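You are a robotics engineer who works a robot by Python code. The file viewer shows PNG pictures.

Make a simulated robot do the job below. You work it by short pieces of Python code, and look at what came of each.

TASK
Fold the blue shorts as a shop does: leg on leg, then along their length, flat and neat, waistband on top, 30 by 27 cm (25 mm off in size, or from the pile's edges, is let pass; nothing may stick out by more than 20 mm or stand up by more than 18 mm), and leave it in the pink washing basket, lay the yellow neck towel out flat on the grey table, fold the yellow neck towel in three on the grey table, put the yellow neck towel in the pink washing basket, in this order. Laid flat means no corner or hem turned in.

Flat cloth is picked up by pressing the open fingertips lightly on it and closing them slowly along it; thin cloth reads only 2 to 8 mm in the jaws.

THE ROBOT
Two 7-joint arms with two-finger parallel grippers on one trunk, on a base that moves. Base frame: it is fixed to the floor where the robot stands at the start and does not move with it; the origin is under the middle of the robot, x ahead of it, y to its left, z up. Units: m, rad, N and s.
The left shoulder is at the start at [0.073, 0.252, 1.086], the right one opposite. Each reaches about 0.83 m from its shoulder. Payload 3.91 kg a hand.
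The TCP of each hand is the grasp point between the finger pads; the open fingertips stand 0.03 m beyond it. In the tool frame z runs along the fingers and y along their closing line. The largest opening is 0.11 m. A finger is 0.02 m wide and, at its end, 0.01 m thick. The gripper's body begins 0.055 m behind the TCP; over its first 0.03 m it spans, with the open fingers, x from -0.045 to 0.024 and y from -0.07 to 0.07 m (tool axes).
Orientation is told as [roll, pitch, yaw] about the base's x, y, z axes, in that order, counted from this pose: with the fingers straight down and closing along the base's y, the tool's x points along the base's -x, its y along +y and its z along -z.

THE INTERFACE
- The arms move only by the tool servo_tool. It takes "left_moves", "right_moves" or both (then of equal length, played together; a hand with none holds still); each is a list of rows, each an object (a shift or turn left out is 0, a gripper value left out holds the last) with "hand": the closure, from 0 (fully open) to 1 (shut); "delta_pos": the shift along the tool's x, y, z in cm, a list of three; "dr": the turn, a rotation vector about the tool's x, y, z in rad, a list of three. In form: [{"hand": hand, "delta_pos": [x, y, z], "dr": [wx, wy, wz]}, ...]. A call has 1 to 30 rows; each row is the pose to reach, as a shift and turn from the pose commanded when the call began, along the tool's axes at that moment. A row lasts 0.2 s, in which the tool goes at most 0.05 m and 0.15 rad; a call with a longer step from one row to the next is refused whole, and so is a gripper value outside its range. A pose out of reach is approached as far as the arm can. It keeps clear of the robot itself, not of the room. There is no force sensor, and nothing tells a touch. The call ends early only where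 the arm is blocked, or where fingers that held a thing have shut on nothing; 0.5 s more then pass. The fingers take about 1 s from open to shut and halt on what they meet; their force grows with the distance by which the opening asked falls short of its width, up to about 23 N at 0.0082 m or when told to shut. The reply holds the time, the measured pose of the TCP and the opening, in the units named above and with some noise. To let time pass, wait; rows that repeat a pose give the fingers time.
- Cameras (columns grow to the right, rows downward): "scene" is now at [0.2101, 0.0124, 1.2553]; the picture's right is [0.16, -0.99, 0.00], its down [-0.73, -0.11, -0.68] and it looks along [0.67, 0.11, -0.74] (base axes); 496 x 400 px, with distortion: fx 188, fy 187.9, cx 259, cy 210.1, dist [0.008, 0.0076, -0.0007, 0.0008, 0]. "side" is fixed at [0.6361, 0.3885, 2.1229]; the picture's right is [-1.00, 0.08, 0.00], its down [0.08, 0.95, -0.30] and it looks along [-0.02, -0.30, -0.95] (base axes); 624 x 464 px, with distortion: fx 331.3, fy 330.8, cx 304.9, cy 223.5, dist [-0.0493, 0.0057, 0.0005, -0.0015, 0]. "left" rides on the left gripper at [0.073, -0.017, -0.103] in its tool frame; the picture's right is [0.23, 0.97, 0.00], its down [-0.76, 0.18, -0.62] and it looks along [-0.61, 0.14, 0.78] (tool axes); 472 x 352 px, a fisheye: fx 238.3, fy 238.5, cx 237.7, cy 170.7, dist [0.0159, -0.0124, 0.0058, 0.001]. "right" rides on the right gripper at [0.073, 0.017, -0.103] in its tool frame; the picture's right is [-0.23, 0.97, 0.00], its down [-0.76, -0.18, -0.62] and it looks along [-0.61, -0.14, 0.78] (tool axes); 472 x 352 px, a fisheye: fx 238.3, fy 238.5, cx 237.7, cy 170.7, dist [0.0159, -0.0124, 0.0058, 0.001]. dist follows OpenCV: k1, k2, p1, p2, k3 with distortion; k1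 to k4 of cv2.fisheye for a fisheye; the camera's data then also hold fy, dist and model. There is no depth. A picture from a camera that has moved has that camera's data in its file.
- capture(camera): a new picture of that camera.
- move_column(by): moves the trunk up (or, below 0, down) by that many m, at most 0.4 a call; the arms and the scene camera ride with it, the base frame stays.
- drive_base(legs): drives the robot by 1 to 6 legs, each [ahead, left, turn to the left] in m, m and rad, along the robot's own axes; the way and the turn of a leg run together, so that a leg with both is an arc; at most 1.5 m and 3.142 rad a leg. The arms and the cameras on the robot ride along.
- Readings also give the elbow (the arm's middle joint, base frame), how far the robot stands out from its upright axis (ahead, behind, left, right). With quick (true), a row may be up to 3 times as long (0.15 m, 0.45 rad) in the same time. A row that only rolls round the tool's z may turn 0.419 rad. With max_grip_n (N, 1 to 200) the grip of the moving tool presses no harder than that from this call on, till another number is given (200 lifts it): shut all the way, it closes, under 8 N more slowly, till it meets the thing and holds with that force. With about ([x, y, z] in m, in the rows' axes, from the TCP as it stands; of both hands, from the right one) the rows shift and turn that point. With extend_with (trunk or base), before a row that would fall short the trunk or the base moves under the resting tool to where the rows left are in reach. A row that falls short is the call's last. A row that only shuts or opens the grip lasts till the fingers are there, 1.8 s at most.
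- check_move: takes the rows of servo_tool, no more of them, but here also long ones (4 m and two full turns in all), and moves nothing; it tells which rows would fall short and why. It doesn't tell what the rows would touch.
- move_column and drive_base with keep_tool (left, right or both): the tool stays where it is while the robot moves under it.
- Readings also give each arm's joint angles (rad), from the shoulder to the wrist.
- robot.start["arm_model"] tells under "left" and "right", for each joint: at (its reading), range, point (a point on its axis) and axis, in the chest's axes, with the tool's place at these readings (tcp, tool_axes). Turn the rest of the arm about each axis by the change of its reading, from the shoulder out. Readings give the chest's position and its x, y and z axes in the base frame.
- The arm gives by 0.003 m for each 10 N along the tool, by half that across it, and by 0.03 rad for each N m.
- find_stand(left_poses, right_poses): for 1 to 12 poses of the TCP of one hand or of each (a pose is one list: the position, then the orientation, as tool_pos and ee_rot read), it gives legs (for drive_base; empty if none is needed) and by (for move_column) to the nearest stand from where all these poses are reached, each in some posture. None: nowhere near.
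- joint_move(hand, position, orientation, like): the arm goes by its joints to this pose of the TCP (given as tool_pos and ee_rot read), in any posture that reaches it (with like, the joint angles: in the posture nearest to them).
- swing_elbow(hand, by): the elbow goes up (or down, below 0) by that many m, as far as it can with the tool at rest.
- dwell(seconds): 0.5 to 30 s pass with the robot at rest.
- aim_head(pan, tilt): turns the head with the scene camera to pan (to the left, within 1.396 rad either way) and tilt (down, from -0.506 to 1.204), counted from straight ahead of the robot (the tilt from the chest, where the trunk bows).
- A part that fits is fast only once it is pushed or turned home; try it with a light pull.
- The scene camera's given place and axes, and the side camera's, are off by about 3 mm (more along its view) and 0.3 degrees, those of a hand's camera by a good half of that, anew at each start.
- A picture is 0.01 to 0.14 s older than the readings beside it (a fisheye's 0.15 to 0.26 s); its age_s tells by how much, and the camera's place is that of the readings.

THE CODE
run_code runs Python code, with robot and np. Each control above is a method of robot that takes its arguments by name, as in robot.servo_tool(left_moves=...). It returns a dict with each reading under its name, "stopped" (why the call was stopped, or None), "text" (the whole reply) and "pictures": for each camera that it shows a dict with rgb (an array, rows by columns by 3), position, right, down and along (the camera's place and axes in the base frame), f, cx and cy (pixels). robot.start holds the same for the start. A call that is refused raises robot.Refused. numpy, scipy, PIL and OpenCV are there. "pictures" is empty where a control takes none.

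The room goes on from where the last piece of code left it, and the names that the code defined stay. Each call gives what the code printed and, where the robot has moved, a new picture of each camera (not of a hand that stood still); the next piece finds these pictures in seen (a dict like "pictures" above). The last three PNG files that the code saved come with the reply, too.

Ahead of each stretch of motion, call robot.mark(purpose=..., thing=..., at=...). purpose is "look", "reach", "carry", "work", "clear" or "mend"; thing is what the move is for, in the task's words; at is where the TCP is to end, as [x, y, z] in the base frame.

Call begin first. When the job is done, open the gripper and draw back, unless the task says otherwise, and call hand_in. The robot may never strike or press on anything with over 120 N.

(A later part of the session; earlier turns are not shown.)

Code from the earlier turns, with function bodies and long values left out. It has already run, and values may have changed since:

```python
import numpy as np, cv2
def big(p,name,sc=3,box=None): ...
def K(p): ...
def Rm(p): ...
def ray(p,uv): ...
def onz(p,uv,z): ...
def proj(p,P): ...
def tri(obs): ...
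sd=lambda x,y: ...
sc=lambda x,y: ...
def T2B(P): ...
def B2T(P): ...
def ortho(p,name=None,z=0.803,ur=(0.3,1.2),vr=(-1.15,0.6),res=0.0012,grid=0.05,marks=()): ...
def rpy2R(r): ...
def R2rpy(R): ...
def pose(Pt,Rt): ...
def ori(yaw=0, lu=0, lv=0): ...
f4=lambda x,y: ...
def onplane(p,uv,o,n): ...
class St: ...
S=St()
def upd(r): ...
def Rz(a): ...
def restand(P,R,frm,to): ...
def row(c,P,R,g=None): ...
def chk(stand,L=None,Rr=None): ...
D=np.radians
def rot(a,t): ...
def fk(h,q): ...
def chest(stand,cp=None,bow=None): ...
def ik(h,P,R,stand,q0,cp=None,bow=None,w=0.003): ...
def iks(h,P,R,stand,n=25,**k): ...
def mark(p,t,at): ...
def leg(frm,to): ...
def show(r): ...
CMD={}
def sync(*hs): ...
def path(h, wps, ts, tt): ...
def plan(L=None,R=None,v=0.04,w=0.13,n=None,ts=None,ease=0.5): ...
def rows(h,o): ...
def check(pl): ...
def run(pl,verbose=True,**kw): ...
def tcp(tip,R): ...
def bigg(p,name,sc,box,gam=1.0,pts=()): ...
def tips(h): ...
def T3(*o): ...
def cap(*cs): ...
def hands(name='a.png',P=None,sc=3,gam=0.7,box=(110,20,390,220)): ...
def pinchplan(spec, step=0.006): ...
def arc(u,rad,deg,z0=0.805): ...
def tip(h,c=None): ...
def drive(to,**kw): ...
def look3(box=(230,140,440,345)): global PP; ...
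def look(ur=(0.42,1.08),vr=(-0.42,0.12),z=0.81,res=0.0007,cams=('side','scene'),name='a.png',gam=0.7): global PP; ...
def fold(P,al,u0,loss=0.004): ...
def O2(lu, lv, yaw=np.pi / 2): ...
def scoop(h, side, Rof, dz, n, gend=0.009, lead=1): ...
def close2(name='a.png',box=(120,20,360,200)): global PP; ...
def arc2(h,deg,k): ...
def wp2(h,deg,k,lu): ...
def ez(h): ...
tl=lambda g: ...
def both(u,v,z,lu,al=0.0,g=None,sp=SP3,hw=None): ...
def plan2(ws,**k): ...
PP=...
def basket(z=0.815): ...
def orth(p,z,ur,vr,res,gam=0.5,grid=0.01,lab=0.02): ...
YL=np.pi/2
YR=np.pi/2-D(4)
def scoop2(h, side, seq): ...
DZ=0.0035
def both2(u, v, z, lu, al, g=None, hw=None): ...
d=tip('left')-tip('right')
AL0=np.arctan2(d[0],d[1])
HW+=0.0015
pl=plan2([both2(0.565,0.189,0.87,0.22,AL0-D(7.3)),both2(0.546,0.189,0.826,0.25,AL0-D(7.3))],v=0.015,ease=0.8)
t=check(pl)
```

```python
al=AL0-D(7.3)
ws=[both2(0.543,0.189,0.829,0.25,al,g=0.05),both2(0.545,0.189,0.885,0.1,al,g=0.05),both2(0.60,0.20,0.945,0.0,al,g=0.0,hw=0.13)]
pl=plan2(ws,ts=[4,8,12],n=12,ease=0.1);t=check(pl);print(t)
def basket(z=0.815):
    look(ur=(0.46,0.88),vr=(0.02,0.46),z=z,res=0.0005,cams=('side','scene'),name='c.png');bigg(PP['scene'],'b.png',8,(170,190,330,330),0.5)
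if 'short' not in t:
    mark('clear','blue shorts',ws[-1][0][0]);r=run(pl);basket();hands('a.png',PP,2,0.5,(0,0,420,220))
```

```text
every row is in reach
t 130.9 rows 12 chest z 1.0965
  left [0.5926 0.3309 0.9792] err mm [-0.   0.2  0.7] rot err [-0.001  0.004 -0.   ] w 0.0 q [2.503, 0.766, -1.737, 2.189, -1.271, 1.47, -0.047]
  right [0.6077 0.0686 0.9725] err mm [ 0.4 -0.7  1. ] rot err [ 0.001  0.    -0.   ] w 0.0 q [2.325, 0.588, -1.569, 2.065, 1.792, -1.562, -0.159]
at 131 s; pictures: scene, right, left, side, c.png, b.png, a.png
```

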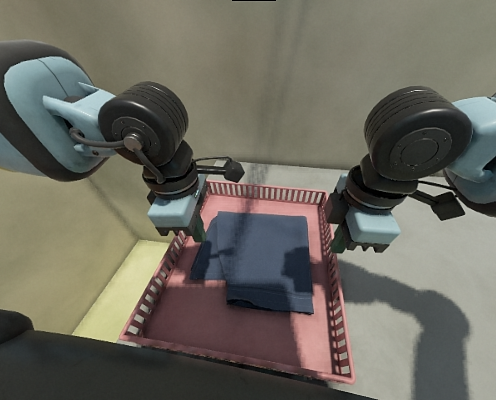

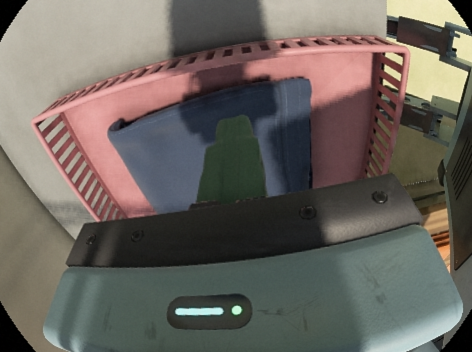

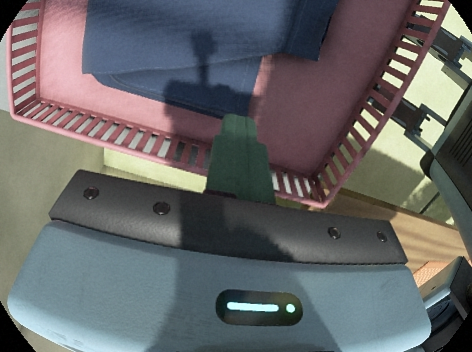

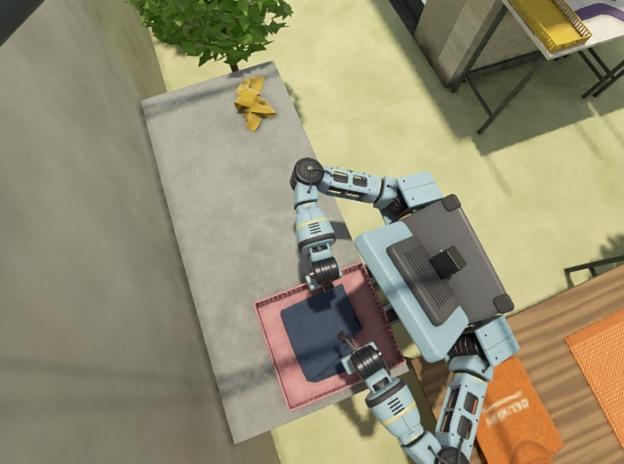

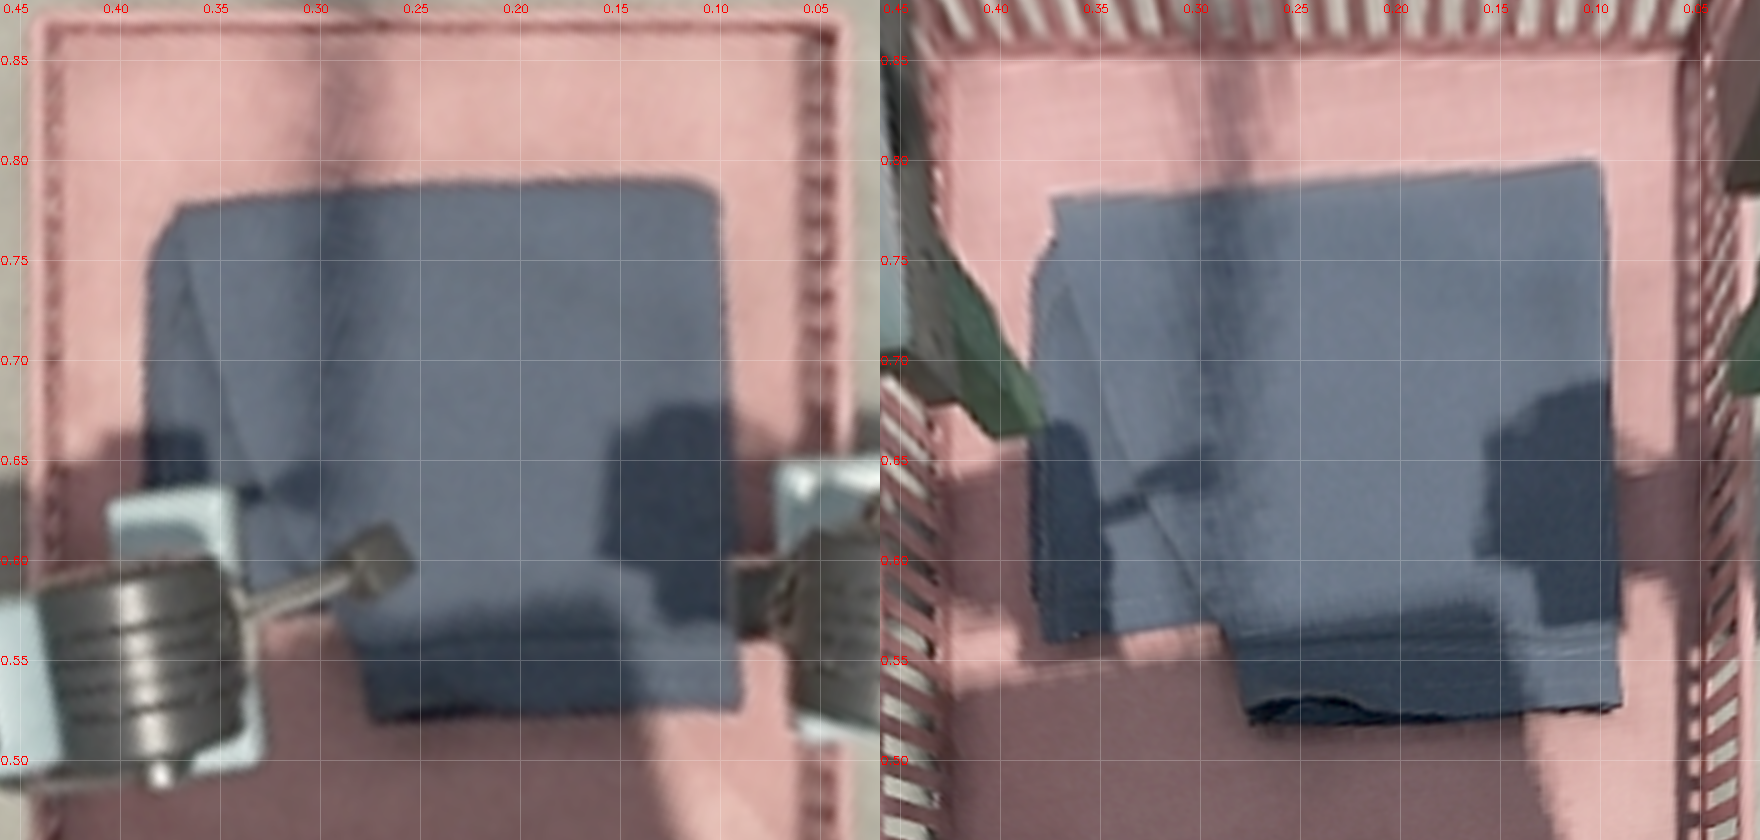

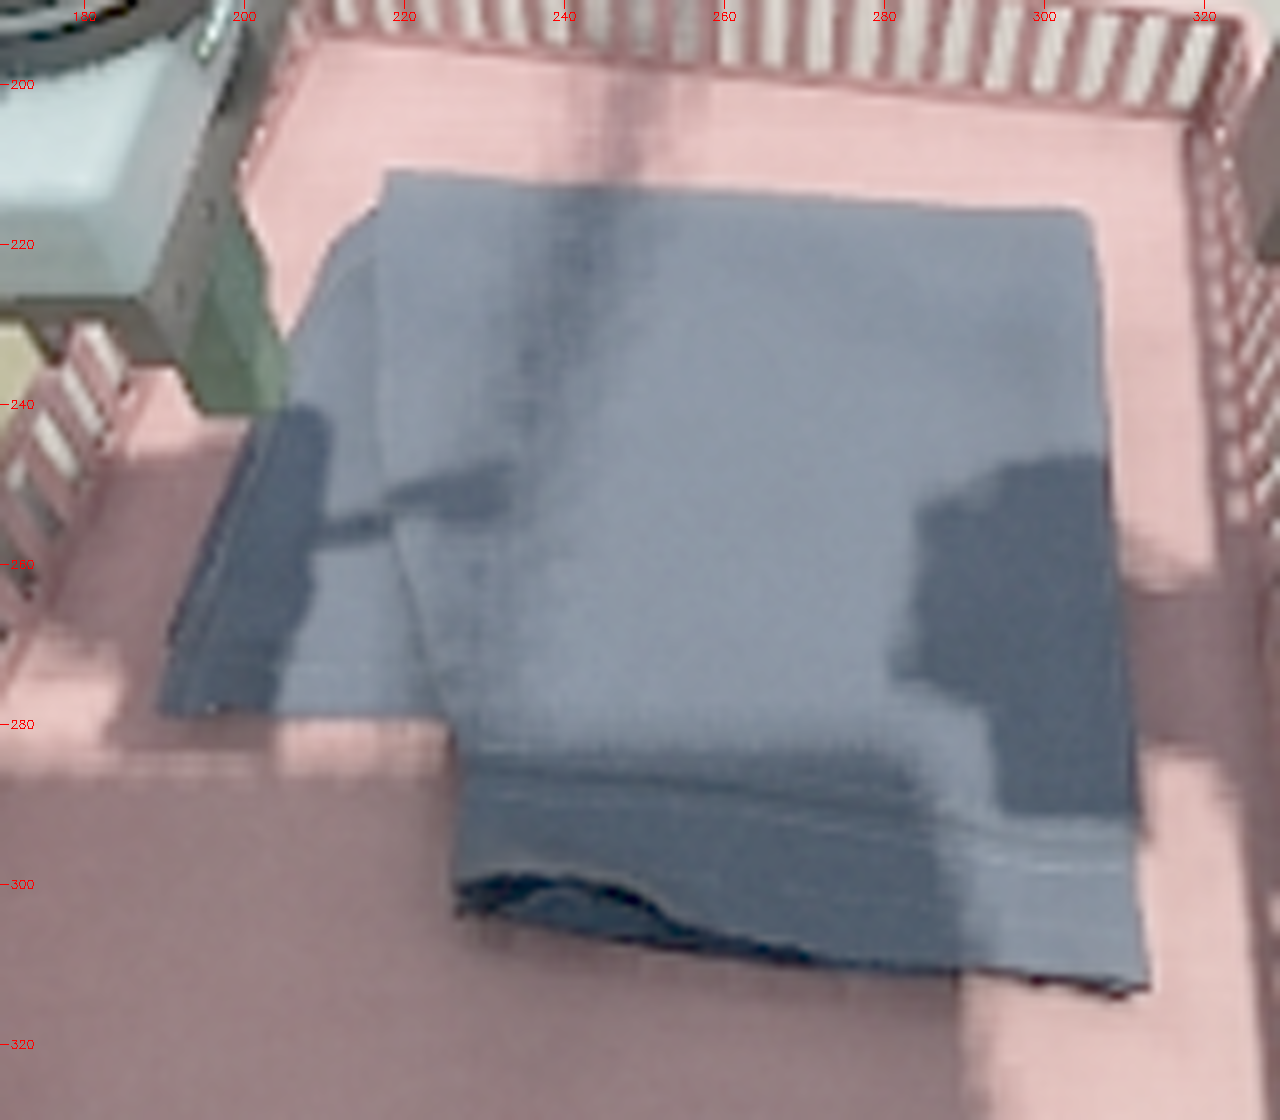

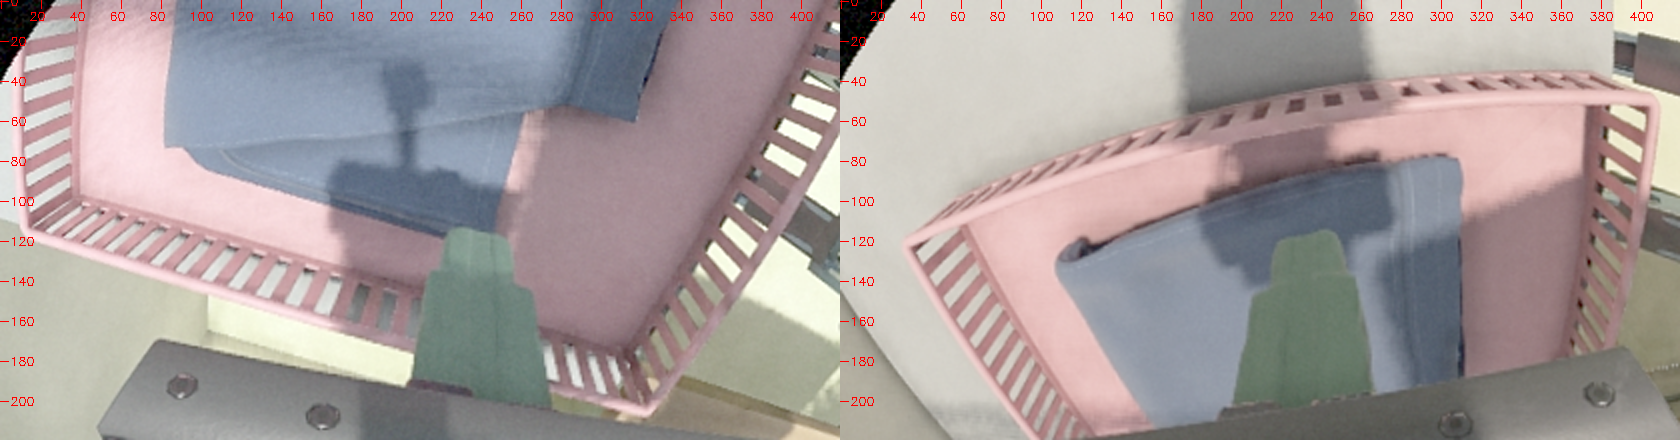

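```python
P9=dict(PP)
RL=O2(0,-0.03,np.pi/2+0.04);RR=O2(0,0.03,np.pi/2+0.04)
L=[(tcp([0.548,0.25,0.875],RL),RL,0.0),(tcp([0.536,0.245,0.835],RL),RL),(tcp([0.531,0.245,0.8095],RL),RL)]
Rr=[(tcp([0.765,0.122,0.88],RR),RR,0.0),(tcp([0.769,0.124,0.835],RR),RR),(tcp([0.769,0.124,0.8065],RR),RR)]
pl=plan(L=L,R=Rr,ts=[5,8,11],n=11,ease=0.2);t=check(pl);print(t)
if 'short' not in t:
    mark('work','blue shorts',L[-1][0]);r=run(pl)
    PL,PR=CMD['left'][0].copy(),CMD['right'][0].copy()
    pl=plan(L=[(PL+[0,0,0.05],),([0.60,0.31,0.96],)],R=[(PR+[0,0,0.05],),([0.72,0.07,0.95],)],ts=[3,7],n=7,ease=0.2);r=run(pl)
    basket();hands('a.png',PP,2,0.5,(0,0,420,220))
```

```text
every row is in reach
t 133.5 rows 11 chest z 1.0943
  left [0.5305 0.2457 0.843 ] err mm [-0.4 -0.2  3.5] rot err [ 0.002 -0.005  0.003] w 0.0 q [2.288, 0.436, -1.927, 2.288, -1.644, 1.23, 0.318]
  right [0.7689 0.1236 0.8395] err mm [-0.1  0.5  3. ] rot err [-0.    -0.     0.003] w 0.0 q [2.089, 0.243, -1.712, 1.3, 1.607, -1.4, -0.567]
t 135.5 rows 7 chest z 1.096
  left [0.5999 0.3103 0.9605] err mm [-0.1  0.3  0.5] rot err [-0.     0.     0.001] w 0.0 q [2.468, 0.695, -1.761, 2.155, -1.312, 1.428, -0.099]
  right [0.7201 0.0695 0.9507] err mm [ 0.1 -0.5  0.7] rot err [0.003 0.002 0.   ] w 0.0 q [2.258, 0.473, -1.613, 1.634, 1.723, -1.56, -0.463]
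at 135 s; pictures: scene, right, left, side, c.png, b.png, a.png
```

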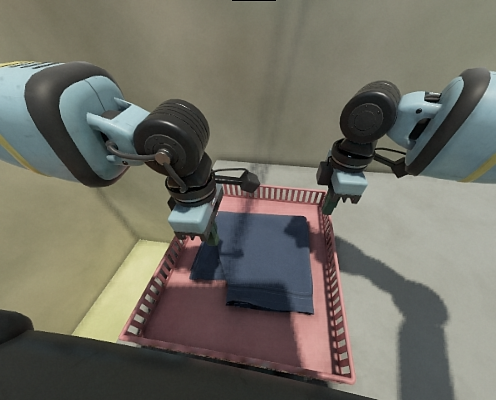

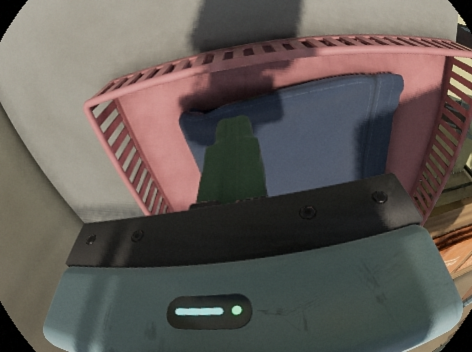

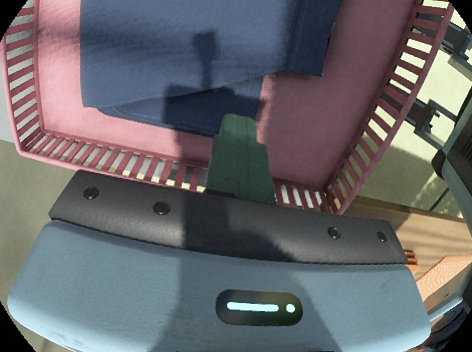

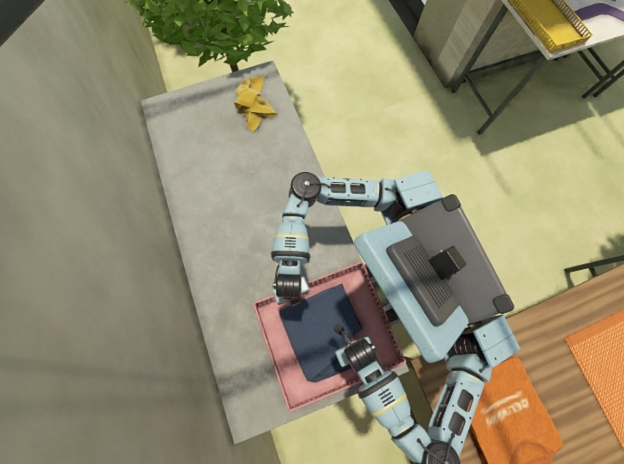

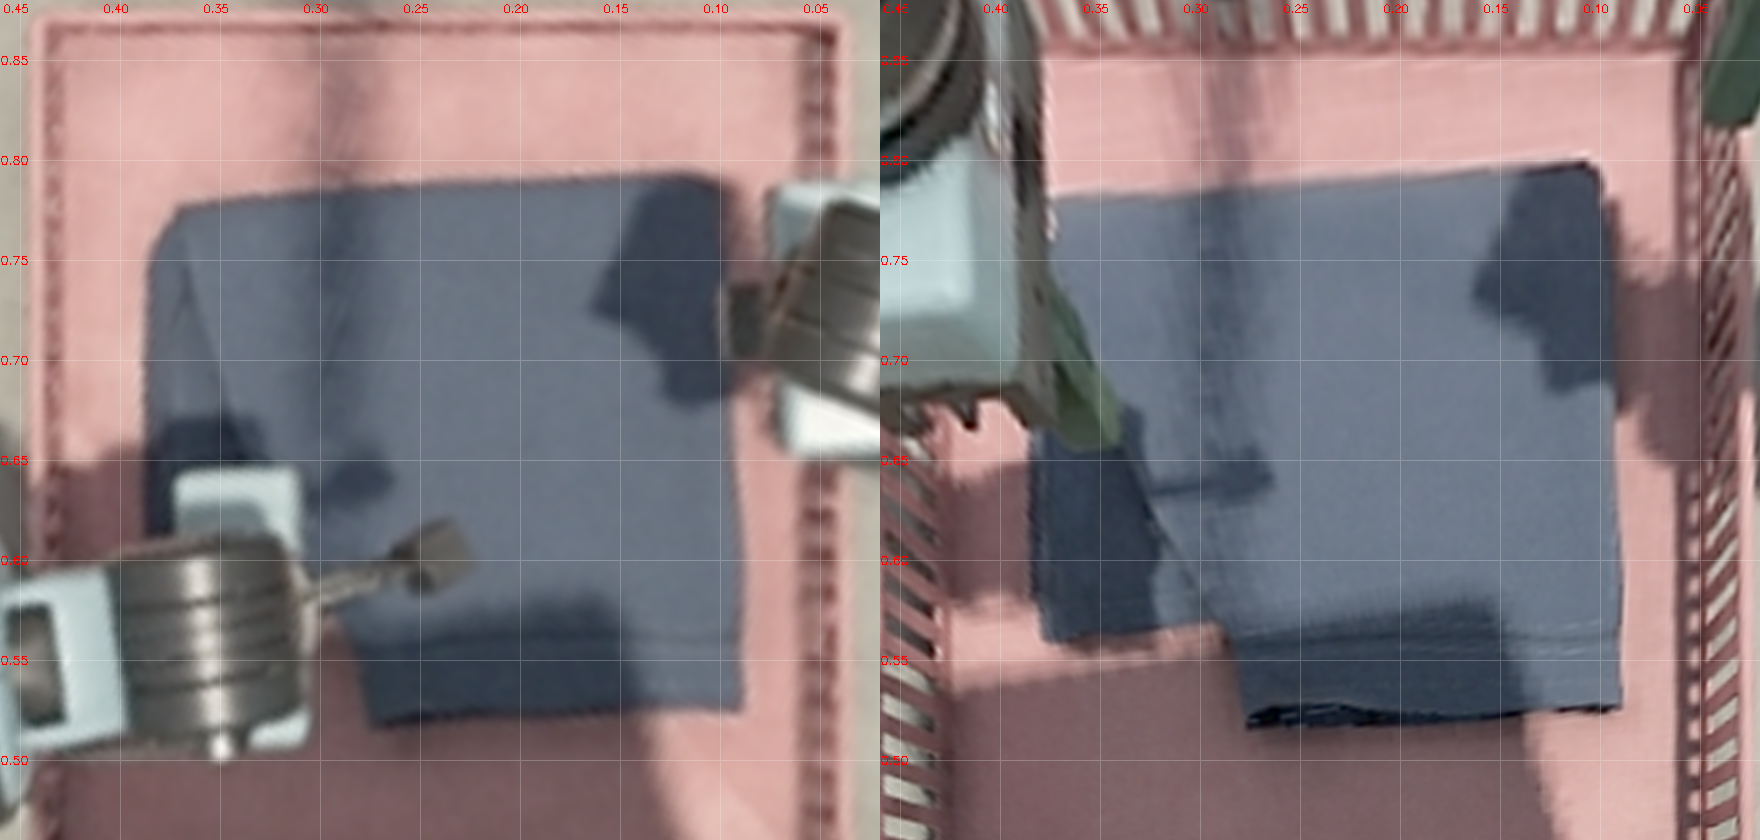

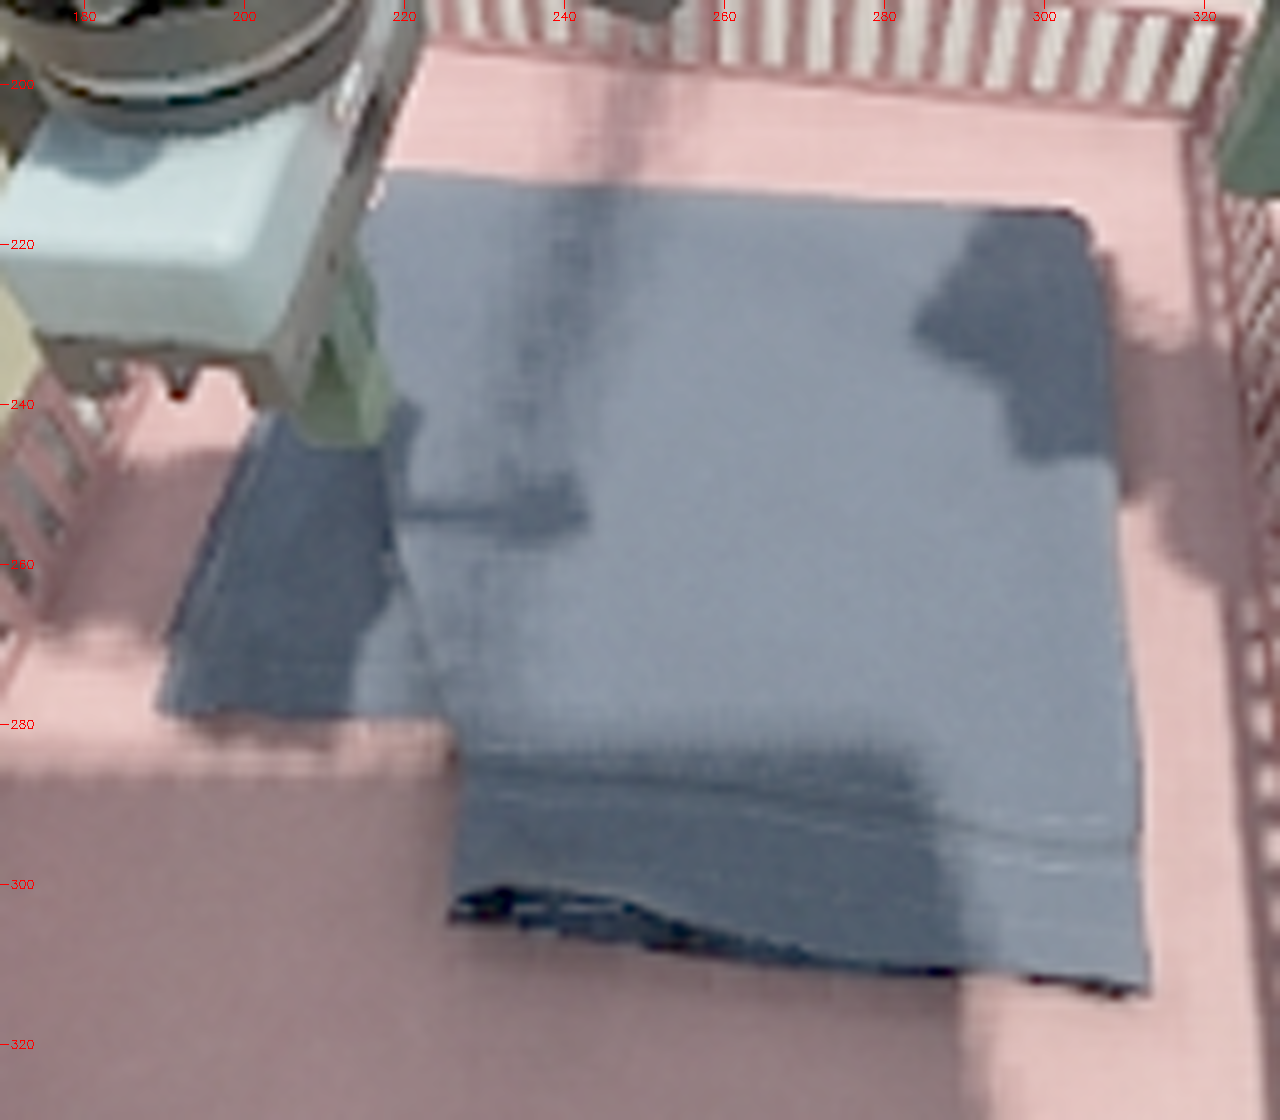

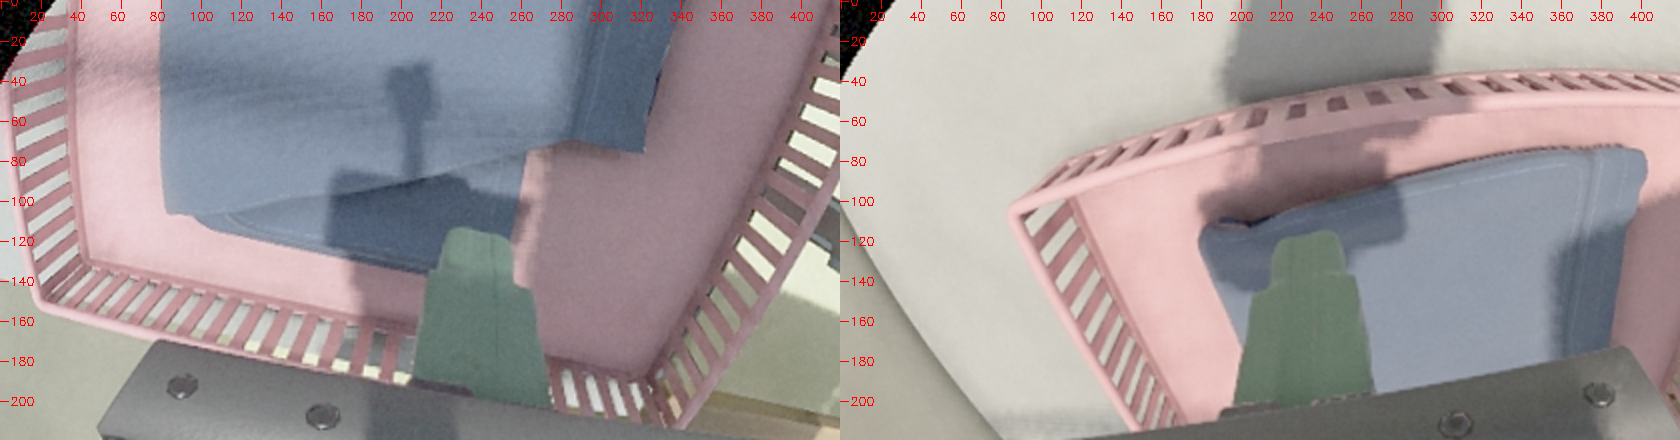

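```python
P10=dict(PP)
def mask_blue(im):
    im=im.astype(float);return ((im[...,2]-im[...,0])>4).astype(np.uint8)
ur,vr,res=(0.46,0.86),(0.06,0.42),0.001
M=np.zeros((400,360),np.uint8)
for p in(P9['side'],P10['side'],P9['scene']):
    m=mask_blue(ortho(p,None,z=0.815,ur=ur,vr=vr,res=res,grid=0));m=cv2.morphologyEx(m,cv2.MORPH_OPEN,np.ones((7,7)))
    n,lab,st_,_=cv2.connectedComponentsWithStats(m);m=(lab==1+np.argmax(st_[1:,4])).astype(np.uint8)
    print(cv2.minAreaRect(np.argwhere(m).astype(np.float32))[1:],m.sum())
bigg(P10['right'],'a.png',8,(165,60,330,170),0.45);bigg(P9['right'],'b.png',8,(95,65,260,175),0.45);bigg(P10['left'],'c.png',8,(230,0,370,100),0.45);
```

```text
((312.0, 262.0), 90.0) 66037
((264.2496337890625, 291.679931640625), 2.361374616622925) 64598
((273.5582580566406, 292.78424072265625), 2.862405300140381) 71634
at 135 s; pictures: a.png, b.png, c.png
```

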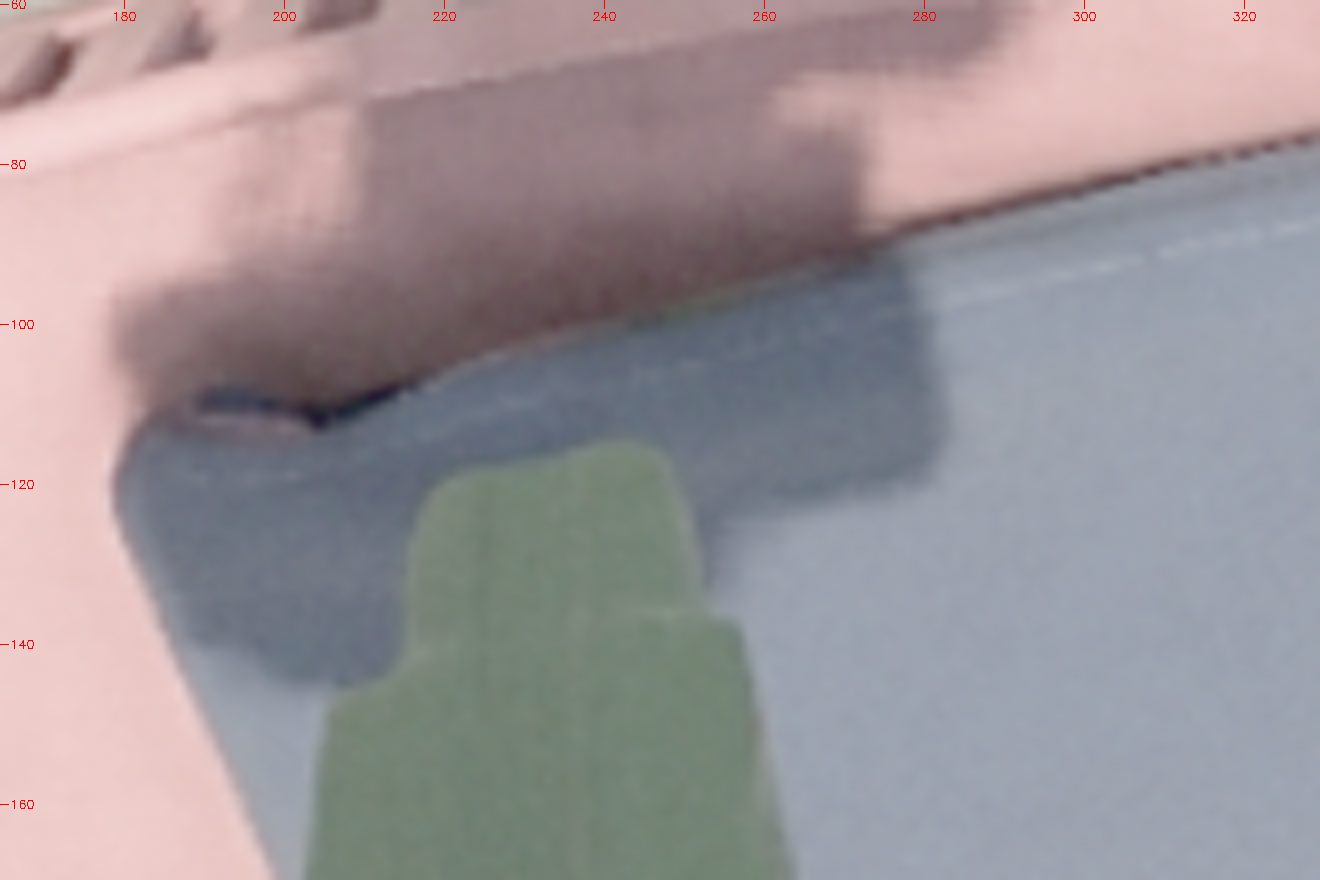

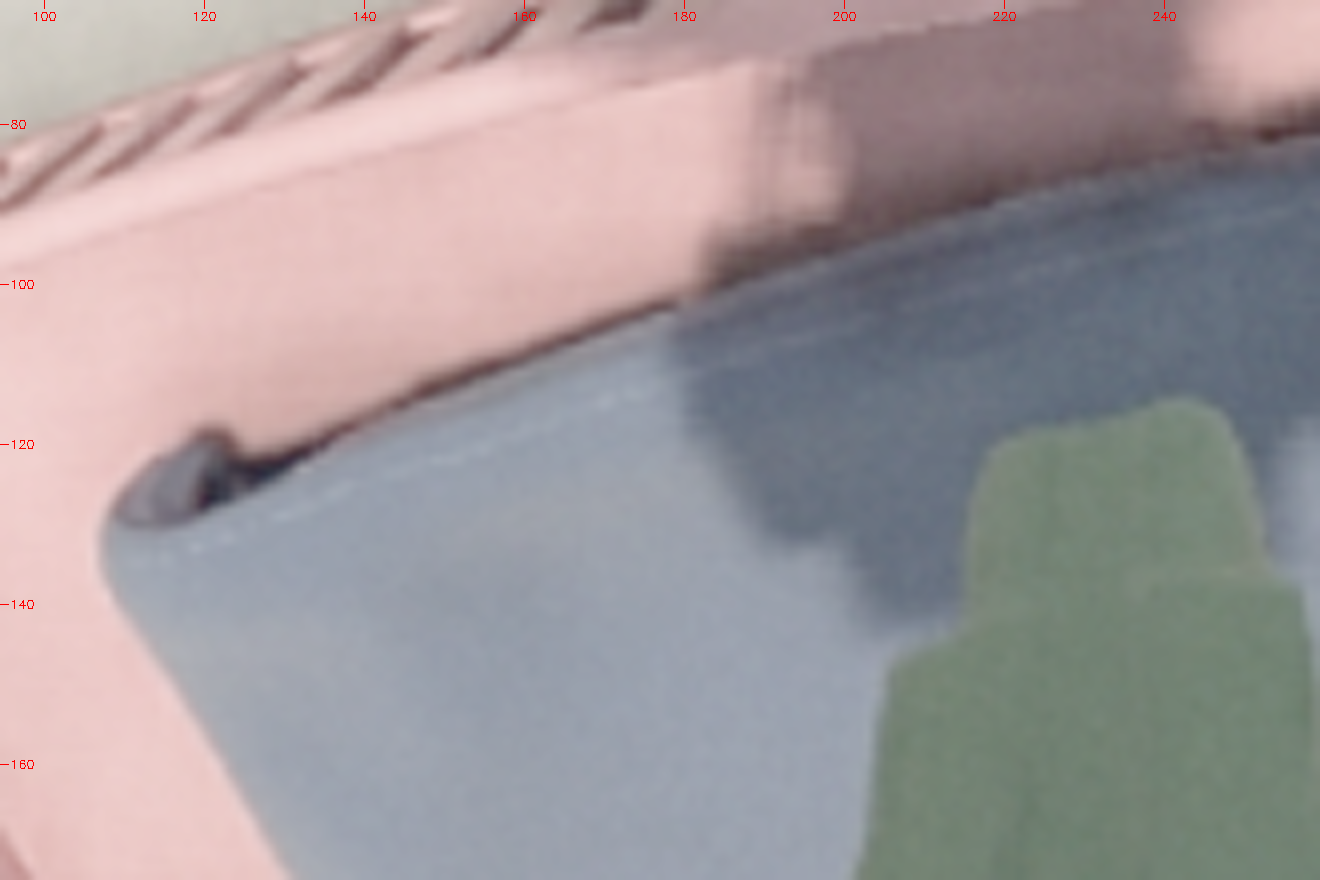

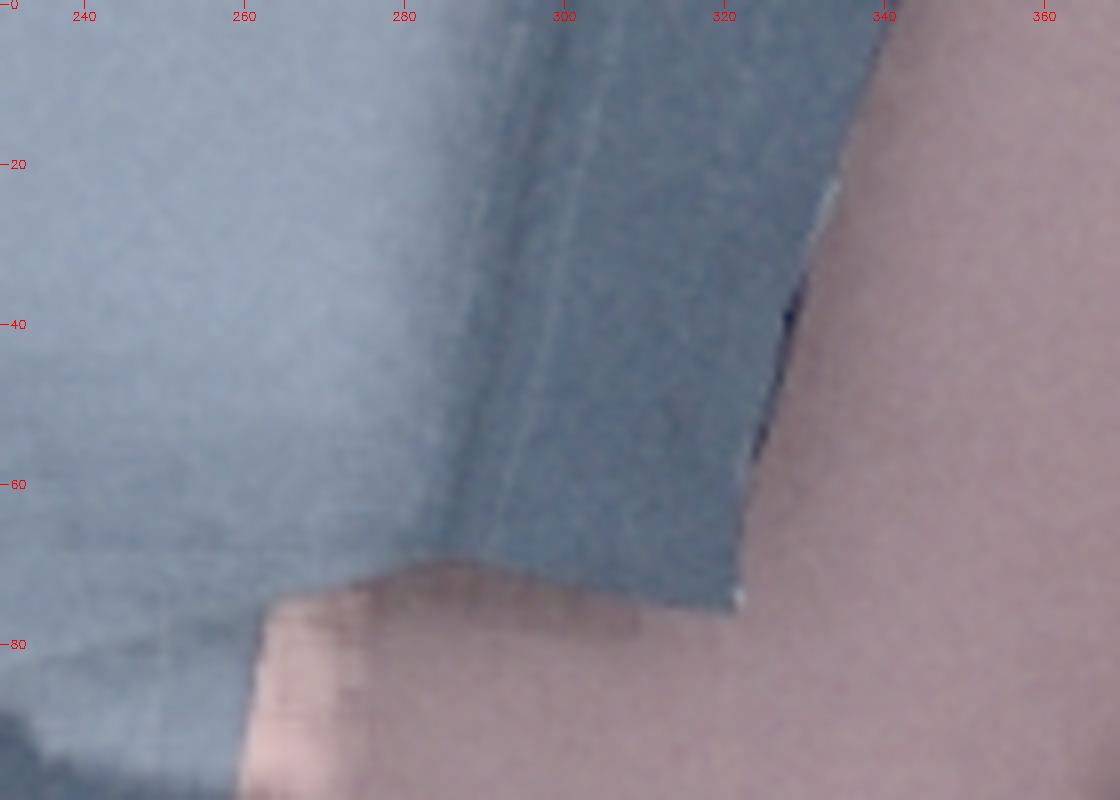

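```python
import inspect
PP=cap('side','scene')
ortho(PP['side'],'a.png',z=0.81,ur=(0.38,0.9),vr=(-1.1,-0.55),res=0.0006)
big(PP['side'],'b.png',2)
big(PP['scene'],'c.png',2)
```

```text
at 135 s; pictures: a.png, b.png, c.png
```

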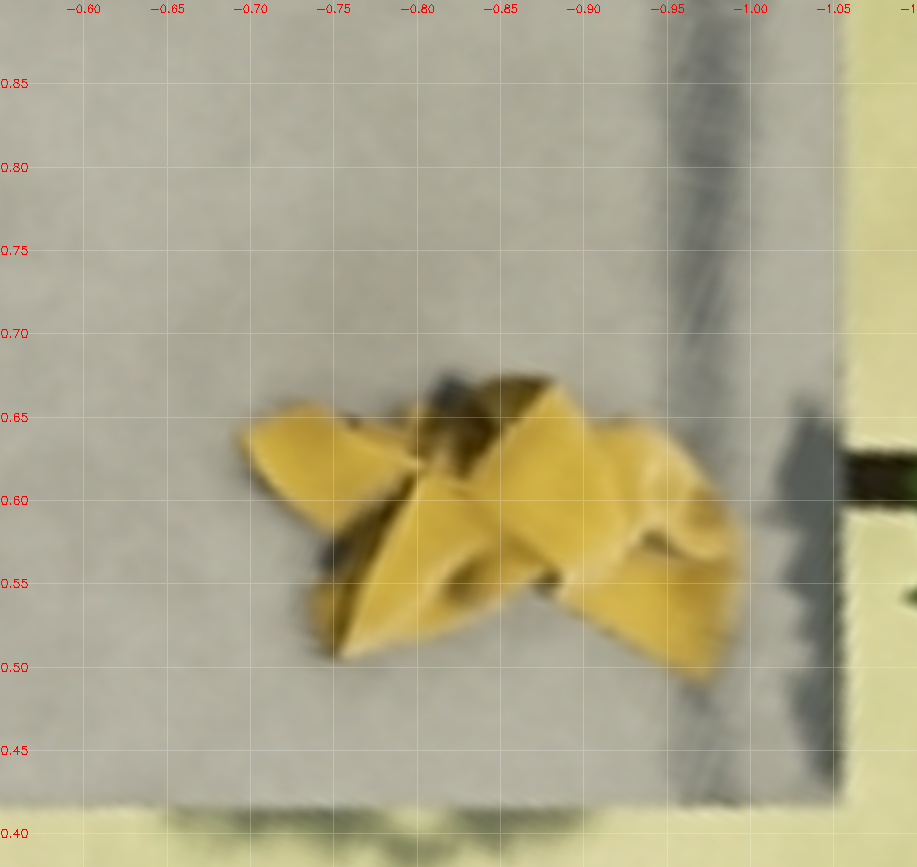

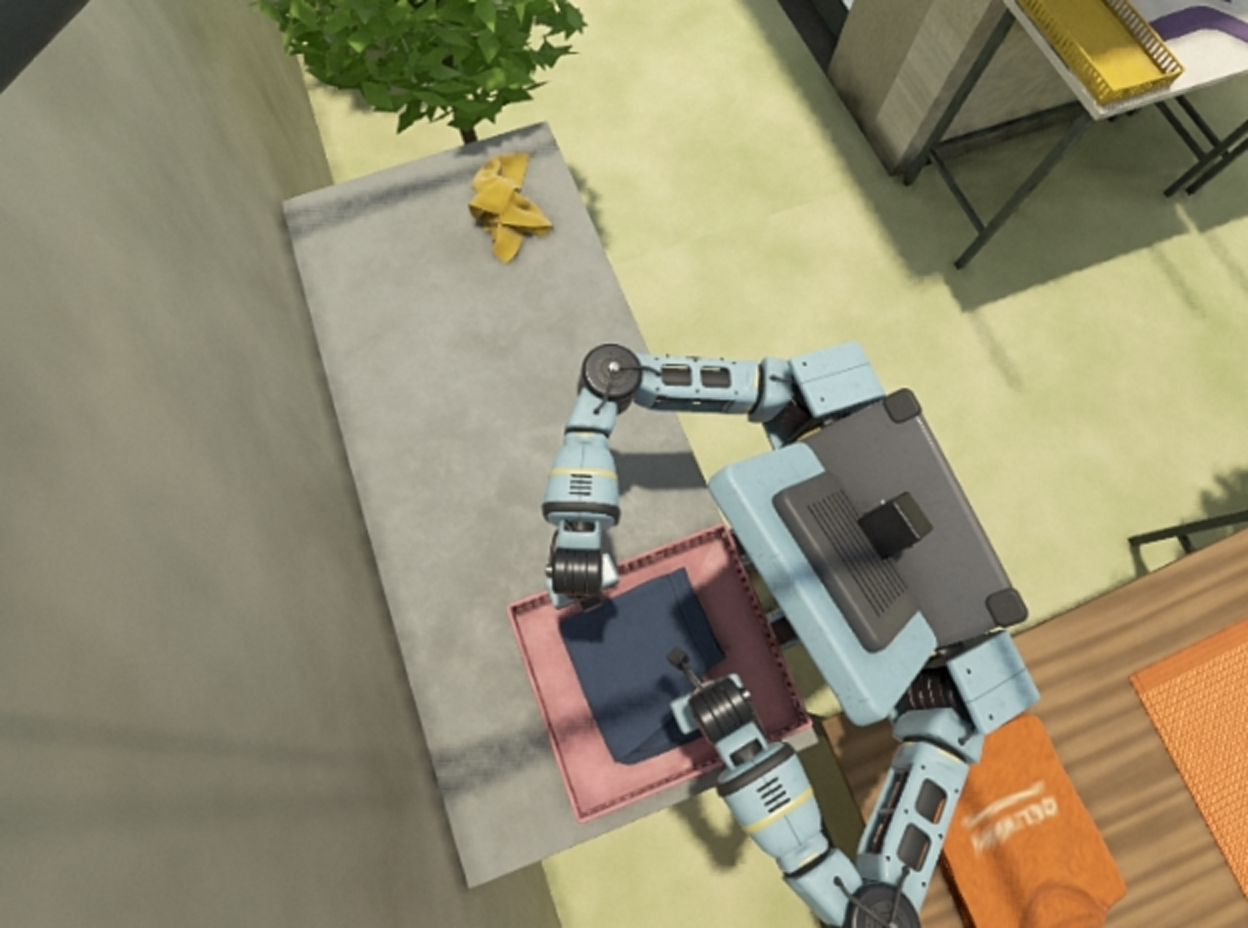

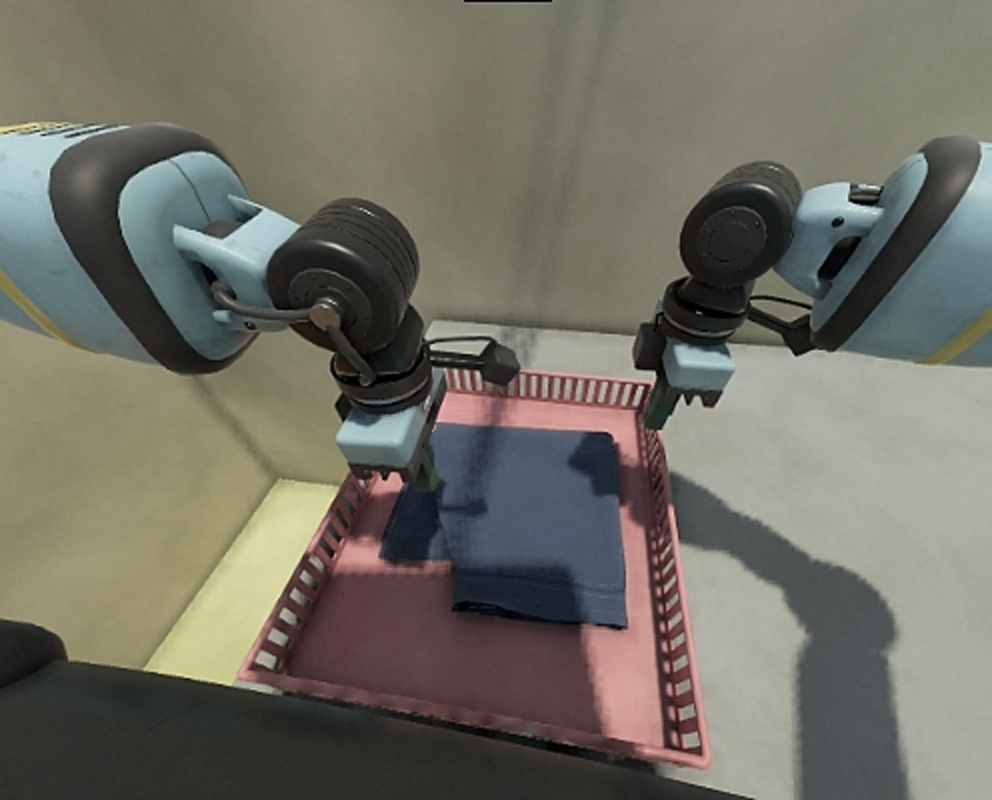

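```python
print(S.r['text'][-900:])
mark('reach','yellow neck towel',[0.66,-0.745,0.95])
r=drive([0.13,-0.64,0.0])
print(r['text'][-900:])
PP=cap();Q0=PP
big(PP['right'],'a.png',2)
big(PP['scene'],'b.png',2)
ortho(PP['scene'],'c.png',z=0.81,ur=(0.38,0.9),vr=(-1.1,-0.55),res=0.0006)
```

```text
clock: 135.5
left_tool_pos: [0.4894, 0.4655, 0.9605]
left_ee_rot: [0.0, 0.03, 1.895]
left_grip_width: 0.0
left_joint angles: [2.468, 0.695, -1.761, 2.155, -1.312, 1.428, -0.099]
left_elbow: [0.335, 0.738, 1.1768]
right_tool_pos: [0.6721, 0.2678, 0.9507]
right_ee_rot: [0.002, -0.033, 1.894]
right_grip_width: 0.0
right_joint angles: [2.258, 0.473, -1.613, 1.634, 1.723, -1.56, -0.463]
right_elbow: [0.6029, -0.038, 1.131]
left joints allow a turn about the tool's z of: [2.967, -3.316]
right joints allow a turn about the tool's z of: [3.491, -2.443]
trunk travel left (down, up): [-0.349, 0.165]
robot x, y, heading: [0.135, 0.221, 0.274]
stands out: [0.58, 0.31, 0.51, 0.44]
chest position: [0.1887, 0.2374, 1.096]
chest axes: [[0.8272, 0.2325, -0.5115], [-0.2705, 0.9627, 0.0], [0.4925, 0.1384, 0.8593]]
head pan, tilt: [0.157, 0.826]
t 143.1 stopped None base [ 0.1255 -0.6489 -0.007 ] chest [0.3561, -0.5719, 1.096]
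  left [ 0.5341 -0.5139  0.9601] rpy [-0.     0.03   1.614] w 0.0 q [2.468, 0.693, -1.763, 2.157, -1.314, 1.428, -0.098]
  right [ 0.6549 -0.7532  0.9508] rpy [ 0.003 -0.031  1.612] w 0.0 q [2.258, 0.471, -1.614, 1.632, 1.724, -1.56, -0.463]
[]
clock: 143.1
left_tool_pos: [0.6563, -0.3443, 0.9601]
left_ee_rot: [0.0, 0.03, 1.897]
left_grip_width: 0.0
left_joint angles: [2.468, 0.693, -1.763, 2.157, -1.314, 1.428, -0.098]
left_elbow: [0.503, -0.0728, 1.1781]
right_tool_pos: [0.8392, -0.5404, 0.9508]
right_ee_rot: [0.003, -0.031, 1.895]
right_grip_width: 0.0
right_joint angles: [2.258, 0.471, -1.614, 1.632, 1.724, -1.56, -0.463]
right_elbow: [0.7711, -0.8472, 1.1312]
trunk travel left (down, up): [-0.35, 0.165]
robot x, y, heading: [0.3017, -0.588, 0.276]
stands out: [0.58, 0.31, 0.51, 0.44]
chest position: [0.3561, -0.5719, 1.096]
chest axes: [[0.8275, 0.2324, -0.5112], [-0.2709, 0.9626, -0.001], [0.4918, 0.1394, 0.8595]]
head pan, tilt: [0.157, 0.826]
at 143 s; pictures: scene, right, left, side, a.png, b.png, c.png
```

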